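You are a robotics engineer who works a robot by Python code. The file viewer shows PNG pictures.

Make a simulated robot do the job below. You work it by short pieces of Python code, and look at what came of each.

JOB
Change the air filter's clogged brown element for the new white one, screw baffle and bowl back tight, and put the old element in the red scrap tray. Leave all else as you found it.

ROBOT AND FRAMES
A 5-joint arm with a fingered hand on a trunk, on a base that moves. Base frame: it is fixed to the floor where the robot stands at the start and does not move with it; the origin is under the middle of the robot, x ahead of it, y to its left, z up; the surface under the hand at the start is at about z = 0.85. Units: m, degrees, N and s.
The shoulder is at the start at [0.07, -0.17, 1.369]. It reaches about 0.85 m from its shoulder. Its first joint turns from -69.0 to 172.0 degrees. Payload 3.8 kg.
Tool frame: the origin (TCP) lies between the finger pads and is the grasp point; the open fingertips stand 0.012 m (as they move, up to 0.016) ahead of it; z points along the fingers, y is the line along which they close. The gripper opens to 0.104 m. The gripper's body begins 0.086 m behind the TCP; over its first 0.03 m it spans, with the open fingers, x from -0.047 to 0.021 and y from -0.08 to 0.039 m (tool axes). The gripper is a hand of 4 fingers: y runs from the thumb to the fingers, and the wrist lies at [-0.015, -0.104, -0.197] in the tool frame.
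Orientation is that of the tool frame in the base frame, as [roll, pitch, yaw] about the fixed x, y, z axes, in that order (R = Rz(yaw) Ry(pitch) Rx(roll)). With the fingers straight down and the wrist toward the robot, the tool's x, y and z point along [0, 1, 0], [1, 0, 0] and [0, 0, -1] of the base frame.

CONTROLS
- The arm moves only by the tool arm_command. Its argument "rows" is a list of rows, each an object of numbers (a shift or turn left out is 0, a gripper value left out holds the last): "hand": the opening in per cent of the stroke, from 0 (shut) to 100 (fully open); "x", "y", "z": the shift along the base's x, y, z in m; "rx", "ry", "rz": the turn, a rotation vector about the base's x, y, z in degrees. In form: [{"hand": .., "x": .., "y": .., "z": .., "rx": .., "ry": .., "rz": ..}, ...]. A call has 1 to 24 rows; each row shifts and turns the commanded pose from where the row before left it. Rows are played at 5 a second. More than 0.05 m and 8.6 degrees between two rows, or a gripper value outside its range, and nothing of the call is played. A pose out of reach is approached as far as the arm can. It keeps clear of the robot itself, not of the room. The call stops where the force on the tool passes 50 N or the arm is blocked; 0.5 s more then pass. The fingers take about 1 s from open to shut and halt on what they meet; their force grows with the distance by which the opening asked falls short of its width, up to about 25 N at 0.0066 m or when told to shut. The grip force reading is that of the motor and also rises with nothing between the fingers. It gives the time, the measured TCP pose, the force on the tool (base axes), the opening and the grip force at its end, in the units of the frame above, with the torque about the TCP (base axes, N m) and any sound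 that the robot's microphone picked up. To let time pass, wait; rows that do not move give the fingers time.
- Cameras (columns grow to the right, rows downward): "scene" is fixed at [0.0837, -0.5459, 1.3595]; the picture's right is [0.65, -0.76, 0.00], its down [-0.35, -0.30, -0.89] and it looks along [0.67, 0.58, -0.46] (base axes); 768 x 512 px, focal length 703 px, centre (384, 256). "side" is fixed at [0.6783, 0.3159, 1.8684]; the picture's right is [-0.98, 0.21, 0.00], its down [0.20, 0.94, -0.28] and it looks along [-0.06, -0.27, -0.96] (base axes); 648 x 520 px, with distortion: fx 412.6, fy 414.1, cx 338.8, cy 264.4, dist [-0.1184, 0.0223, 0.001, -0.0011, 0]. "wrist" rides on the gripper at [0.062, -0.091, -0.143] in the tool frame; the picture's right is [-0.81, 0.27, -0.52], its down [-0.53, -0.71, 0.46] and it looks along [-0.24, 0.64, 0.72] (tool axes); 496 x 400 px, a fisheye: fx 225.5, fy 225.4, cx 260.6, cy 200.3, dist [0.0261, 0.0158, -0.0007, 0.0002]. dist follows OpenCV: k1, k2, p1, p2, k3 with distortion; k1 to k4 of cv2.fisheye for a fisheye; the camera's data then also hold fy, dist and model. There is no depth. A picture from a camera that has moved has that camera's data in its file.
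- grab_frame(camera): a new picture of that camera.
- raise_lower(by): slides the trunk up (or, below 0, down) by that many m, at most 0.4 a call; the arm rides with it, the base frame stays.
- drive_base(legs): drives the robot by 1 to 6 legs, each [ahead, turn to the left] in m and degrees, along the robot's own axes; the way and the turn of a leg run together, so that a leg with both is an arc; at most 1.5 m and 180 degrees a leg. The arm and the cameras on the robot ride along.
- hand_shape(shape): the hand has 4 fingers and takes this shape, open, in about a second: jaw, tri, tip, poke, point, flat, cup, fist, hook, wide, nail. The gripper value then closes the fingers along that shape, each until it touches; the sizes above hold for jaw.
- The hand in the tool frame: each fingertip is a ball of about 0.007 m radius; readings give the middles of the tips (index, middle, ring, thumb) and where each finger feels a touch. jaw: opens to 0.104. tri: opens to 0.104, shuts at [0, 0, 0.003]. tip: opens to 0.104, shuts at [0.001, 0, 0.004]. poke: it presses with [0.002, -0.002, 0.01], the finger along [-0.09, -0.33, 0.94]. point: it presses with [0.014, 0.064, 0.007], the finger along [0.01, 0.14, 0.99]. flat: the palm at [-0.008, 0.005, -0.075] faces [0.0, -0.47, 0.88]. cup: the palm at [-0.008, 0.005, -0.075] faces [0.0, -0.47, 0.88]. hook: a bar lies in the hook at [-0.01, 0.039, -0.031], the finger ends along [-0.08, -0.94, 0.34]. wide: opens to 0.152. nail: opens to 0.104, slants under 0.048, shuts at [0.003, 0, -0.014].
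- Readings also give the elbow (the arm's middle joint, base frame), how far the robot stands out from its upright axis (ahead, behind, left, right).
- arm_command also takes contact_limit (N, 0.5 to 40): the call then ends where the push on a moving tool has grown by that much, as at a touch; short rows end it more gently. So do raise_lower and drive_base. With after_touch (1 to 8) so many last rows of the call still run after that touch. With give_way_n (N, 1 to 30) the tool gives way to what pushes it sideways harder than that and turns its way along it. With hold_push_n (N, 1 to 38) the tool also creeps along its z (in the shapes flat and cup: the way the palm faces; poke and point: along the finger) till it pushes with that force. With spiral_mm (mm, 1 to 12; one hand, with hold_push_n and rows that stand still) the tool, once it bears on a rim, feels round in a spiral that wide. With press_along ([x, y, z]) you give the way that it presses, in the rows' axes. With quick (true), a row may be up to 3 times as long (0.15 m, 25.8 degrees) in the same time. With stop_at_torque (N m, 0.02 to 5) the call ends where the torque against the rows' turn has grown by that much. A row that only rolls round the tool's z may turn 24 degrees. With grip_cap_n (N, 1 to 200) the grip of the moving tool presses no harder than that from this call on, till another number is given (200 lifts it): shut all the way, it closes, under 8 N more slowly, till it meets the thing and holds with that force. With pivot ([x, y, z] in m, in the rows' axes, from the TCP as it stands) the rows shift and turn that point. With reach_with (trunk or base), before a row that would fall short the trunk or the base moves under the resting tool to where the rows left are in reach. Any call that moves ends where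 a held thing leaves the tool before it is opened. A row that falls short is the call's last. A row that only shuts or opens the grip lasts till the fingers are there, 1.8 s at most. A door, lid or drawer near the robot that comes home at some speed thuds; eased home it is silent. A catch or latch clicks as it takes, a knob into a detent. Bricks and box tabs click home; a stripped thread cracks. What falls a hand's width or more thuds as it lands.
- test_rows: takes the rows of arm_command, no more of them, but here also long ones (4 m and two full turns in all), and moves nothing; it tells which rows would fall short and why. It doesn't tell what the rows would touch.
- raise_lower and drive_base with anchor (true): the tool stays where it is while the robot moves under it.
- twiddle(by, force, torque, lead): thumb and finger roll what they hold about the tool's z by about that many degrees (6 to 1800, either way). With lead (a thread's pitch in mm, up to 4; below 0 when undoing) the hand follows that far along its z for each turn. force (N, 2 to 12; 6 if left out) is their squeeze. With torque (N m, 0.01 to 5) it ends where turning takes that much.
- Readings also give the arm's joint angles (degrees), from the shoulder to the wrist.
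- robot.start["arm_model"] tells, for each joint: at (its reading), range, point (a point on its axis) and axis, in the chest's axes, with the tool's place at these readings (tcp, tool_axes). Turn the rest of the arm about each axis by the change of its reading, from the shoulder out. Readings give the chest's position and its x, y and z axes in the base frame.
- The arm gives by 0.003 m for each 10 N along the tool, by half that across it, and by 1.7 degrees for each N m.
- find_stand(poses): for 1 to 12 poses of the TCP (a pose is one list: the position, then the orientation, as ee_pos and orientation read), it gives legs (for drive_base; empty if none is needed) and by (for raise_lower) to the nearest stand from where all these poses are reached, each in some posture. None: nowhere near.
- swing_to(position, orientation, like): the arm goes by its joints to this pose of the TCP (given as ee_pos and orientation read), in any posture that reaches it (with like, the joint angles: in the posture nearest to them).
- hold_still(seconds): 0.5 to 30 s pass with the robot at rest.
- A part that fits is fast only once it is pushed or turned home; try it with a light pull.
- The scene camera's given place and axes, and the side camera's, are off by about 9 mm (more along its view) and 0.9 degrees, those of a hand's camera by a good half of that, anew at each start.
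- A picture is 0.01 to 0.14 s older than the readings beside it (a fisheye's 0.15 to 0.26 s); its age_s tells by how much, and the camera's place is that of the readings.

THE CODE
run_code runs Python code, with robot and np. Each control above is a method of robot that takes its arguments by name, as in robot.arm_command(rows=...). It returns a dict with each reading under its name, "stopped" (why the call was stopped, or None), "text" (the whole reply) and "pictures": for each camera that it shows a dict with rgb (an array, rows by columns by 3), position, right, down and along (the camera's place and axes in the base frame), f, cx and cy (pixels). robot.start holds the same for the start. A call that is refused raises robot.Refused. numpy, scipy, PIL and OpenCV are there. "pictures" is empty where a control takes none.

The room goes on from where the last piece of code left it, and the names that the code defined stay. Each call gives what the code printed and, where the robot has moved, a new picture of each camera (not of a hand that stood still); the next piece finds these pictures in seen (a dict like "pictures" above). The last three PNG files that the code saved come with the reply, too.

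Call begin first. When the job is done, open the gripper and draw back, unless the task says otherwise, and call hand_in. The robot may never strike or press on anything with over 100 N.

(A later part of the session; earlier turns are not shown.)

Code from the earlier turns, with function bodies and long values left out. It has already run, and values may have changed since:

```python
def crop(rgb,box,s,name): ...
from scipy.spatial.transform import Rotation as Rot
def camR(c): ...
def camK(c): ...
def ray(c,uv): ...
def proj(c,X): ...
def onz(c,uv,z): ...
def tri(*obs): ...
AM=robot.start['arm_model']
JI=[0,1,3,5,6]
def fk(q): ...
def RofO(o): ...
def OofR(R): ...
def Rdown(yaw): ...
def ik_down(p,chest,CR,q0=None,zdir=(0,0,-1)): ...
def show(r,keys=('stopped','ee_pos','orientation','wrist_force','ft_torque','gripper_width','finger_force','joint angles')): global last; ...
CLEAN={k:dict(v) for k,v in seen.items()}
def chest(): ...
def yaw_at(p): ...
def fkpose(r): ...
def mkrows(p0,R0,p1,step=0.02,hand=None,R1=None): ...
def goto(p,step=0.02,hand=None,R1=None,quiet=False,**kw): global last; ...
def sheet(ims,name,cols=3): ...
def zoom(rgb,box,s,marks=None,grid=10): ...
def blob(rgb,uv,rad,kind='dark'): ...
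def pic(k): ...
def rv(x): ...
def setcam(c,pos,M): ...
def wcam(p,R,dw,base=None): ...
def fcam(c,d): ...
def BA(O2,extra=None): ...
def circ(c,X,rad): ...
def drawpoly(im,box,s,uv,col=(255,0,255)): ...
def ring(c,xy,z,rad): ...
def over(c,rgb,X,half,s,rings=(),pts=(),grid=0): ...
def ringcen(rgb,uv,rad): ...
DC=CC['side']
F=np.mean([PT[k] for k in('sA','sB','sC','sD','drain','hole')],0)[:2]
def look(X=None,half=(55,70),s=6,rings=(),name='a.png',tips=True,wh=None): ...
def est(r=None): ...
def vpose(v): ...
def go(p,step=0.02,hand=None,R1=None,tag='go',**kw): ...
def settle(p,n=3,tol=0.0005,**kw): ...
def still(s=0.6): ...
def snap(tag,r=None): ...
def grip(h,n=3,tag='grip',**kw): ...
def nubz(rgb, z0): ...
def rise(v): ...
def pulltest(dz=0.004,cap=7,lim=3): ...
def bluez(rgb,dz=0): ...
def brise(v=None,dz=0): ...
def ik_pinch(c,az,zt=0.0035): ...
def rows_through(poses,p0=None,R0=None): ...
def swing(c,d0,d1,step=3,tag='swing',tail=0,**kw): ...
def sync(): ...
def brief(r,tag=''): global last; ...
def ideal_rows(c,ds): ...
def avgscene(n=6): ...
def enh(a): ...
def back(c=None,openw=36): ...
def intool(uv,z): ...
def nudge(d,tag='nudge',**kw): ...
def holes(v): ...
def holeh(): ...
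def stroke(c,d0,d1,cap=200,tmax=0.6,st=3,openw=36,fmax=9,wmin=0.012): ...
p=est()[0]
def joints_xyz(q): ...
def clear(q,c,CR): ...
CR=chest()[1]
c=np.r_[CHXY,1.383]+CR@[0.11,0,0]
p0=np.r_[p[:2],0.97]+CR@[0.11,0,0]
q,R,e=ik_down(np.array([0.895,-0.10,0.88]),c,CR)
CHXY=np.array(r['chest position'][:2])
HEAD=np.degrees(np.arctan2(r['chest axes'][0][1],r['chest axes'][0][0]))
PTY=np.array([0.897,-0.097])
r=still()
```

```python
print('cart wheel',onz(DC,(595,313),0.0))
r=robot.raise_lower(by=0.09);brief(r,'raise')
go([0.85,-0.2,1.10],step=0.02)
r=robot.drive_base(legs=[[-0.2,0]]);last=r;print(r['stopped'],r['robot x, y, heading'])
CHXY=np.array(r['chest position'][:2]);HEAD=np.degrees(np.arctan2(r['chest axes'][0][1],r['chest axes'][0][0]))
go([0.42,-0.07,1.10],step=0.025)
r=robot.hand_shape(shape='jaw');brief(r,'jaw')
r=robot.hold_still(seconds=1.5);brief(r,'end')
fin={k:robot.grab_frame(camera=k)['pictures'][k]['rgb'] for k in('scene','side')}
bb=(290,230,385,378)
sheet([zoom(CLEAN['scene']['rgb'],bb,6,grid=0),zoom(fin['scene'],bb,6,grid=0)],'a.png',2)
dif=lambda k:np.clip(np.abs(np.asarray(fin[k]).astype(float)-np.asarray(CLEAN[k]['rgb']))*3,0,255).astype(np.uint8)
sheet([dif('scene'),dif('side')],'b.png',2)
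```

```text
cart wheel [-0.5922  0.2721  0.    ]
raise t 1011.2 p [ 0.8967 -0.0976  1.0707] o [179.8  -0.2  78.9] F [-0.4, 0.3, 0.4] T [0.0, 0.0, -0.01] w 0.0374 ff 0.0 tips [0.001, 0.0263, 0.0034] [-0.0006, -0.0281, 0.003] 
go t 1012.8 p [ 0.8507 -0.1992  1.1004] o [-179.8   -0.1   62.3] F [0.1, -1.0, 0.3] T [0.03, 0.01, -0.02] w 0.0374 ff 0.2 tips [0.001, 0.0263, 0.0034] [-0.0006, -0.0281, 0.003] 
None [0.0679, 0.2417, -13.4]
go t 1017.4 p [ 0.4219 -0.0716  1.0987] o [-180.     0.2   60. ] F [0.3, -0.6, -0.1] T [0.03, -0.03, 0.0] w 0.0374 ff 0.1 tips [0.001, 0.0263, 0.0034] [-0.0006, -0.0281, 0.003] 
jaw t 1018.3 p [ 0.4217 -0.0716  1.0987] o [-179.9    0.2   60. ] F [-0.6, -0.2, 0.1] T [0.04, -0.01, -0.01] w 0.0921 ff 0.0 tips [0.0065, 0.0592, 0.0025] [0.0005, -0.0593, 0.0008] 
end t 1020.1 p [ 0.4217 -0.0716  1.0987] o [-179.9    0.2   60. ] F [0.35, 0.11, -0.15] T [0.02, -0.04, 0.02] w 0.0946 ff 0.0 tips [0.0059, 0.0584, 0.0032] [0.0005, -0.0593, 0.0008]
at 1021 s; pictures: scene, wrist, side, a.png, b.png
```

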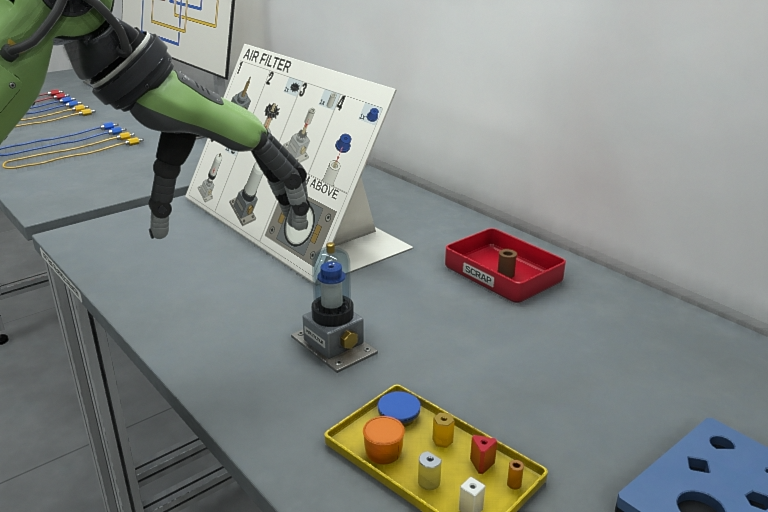

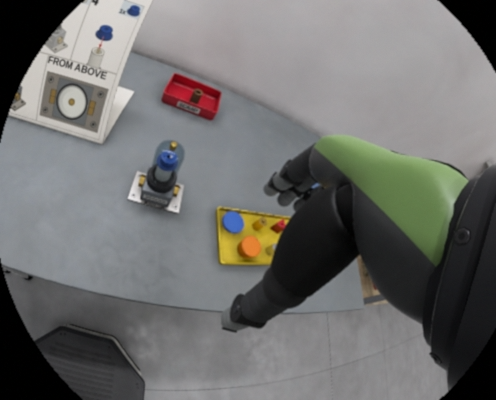

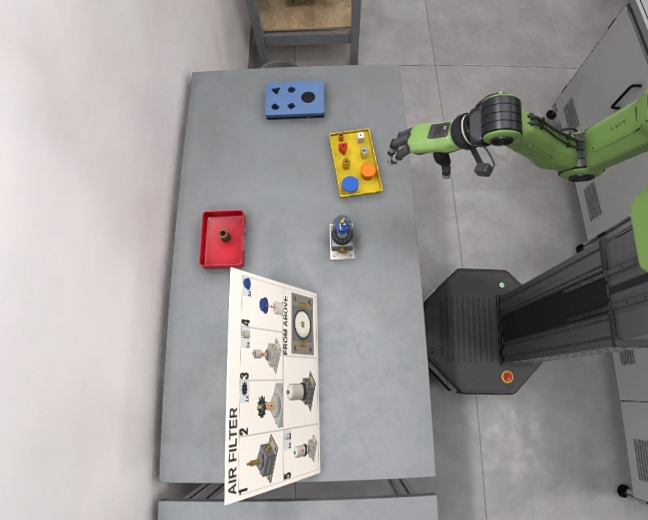

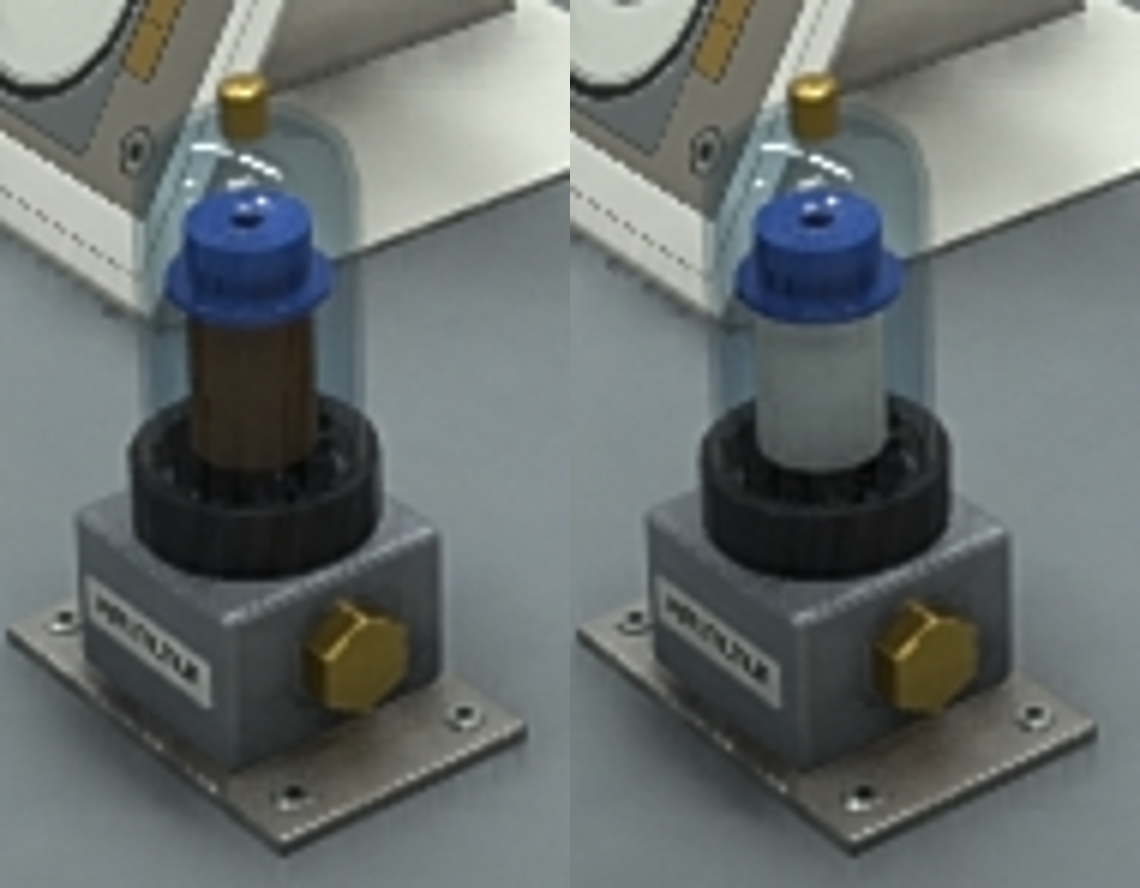

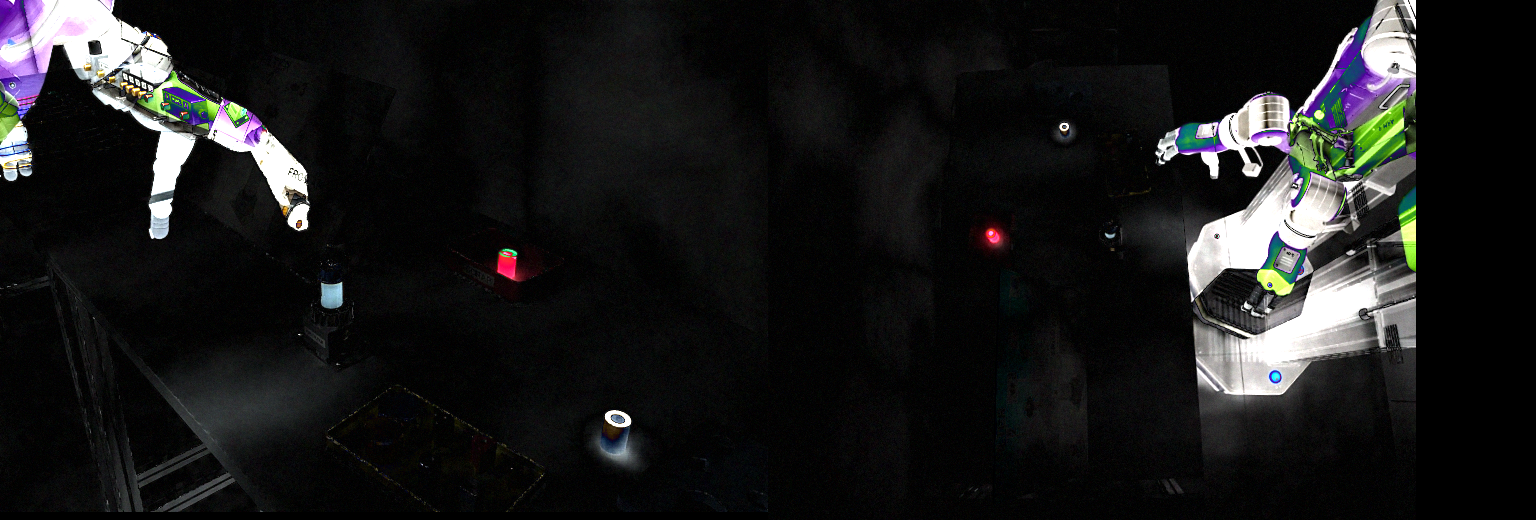

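Request:
hand_in()

```text
Handed in.
```

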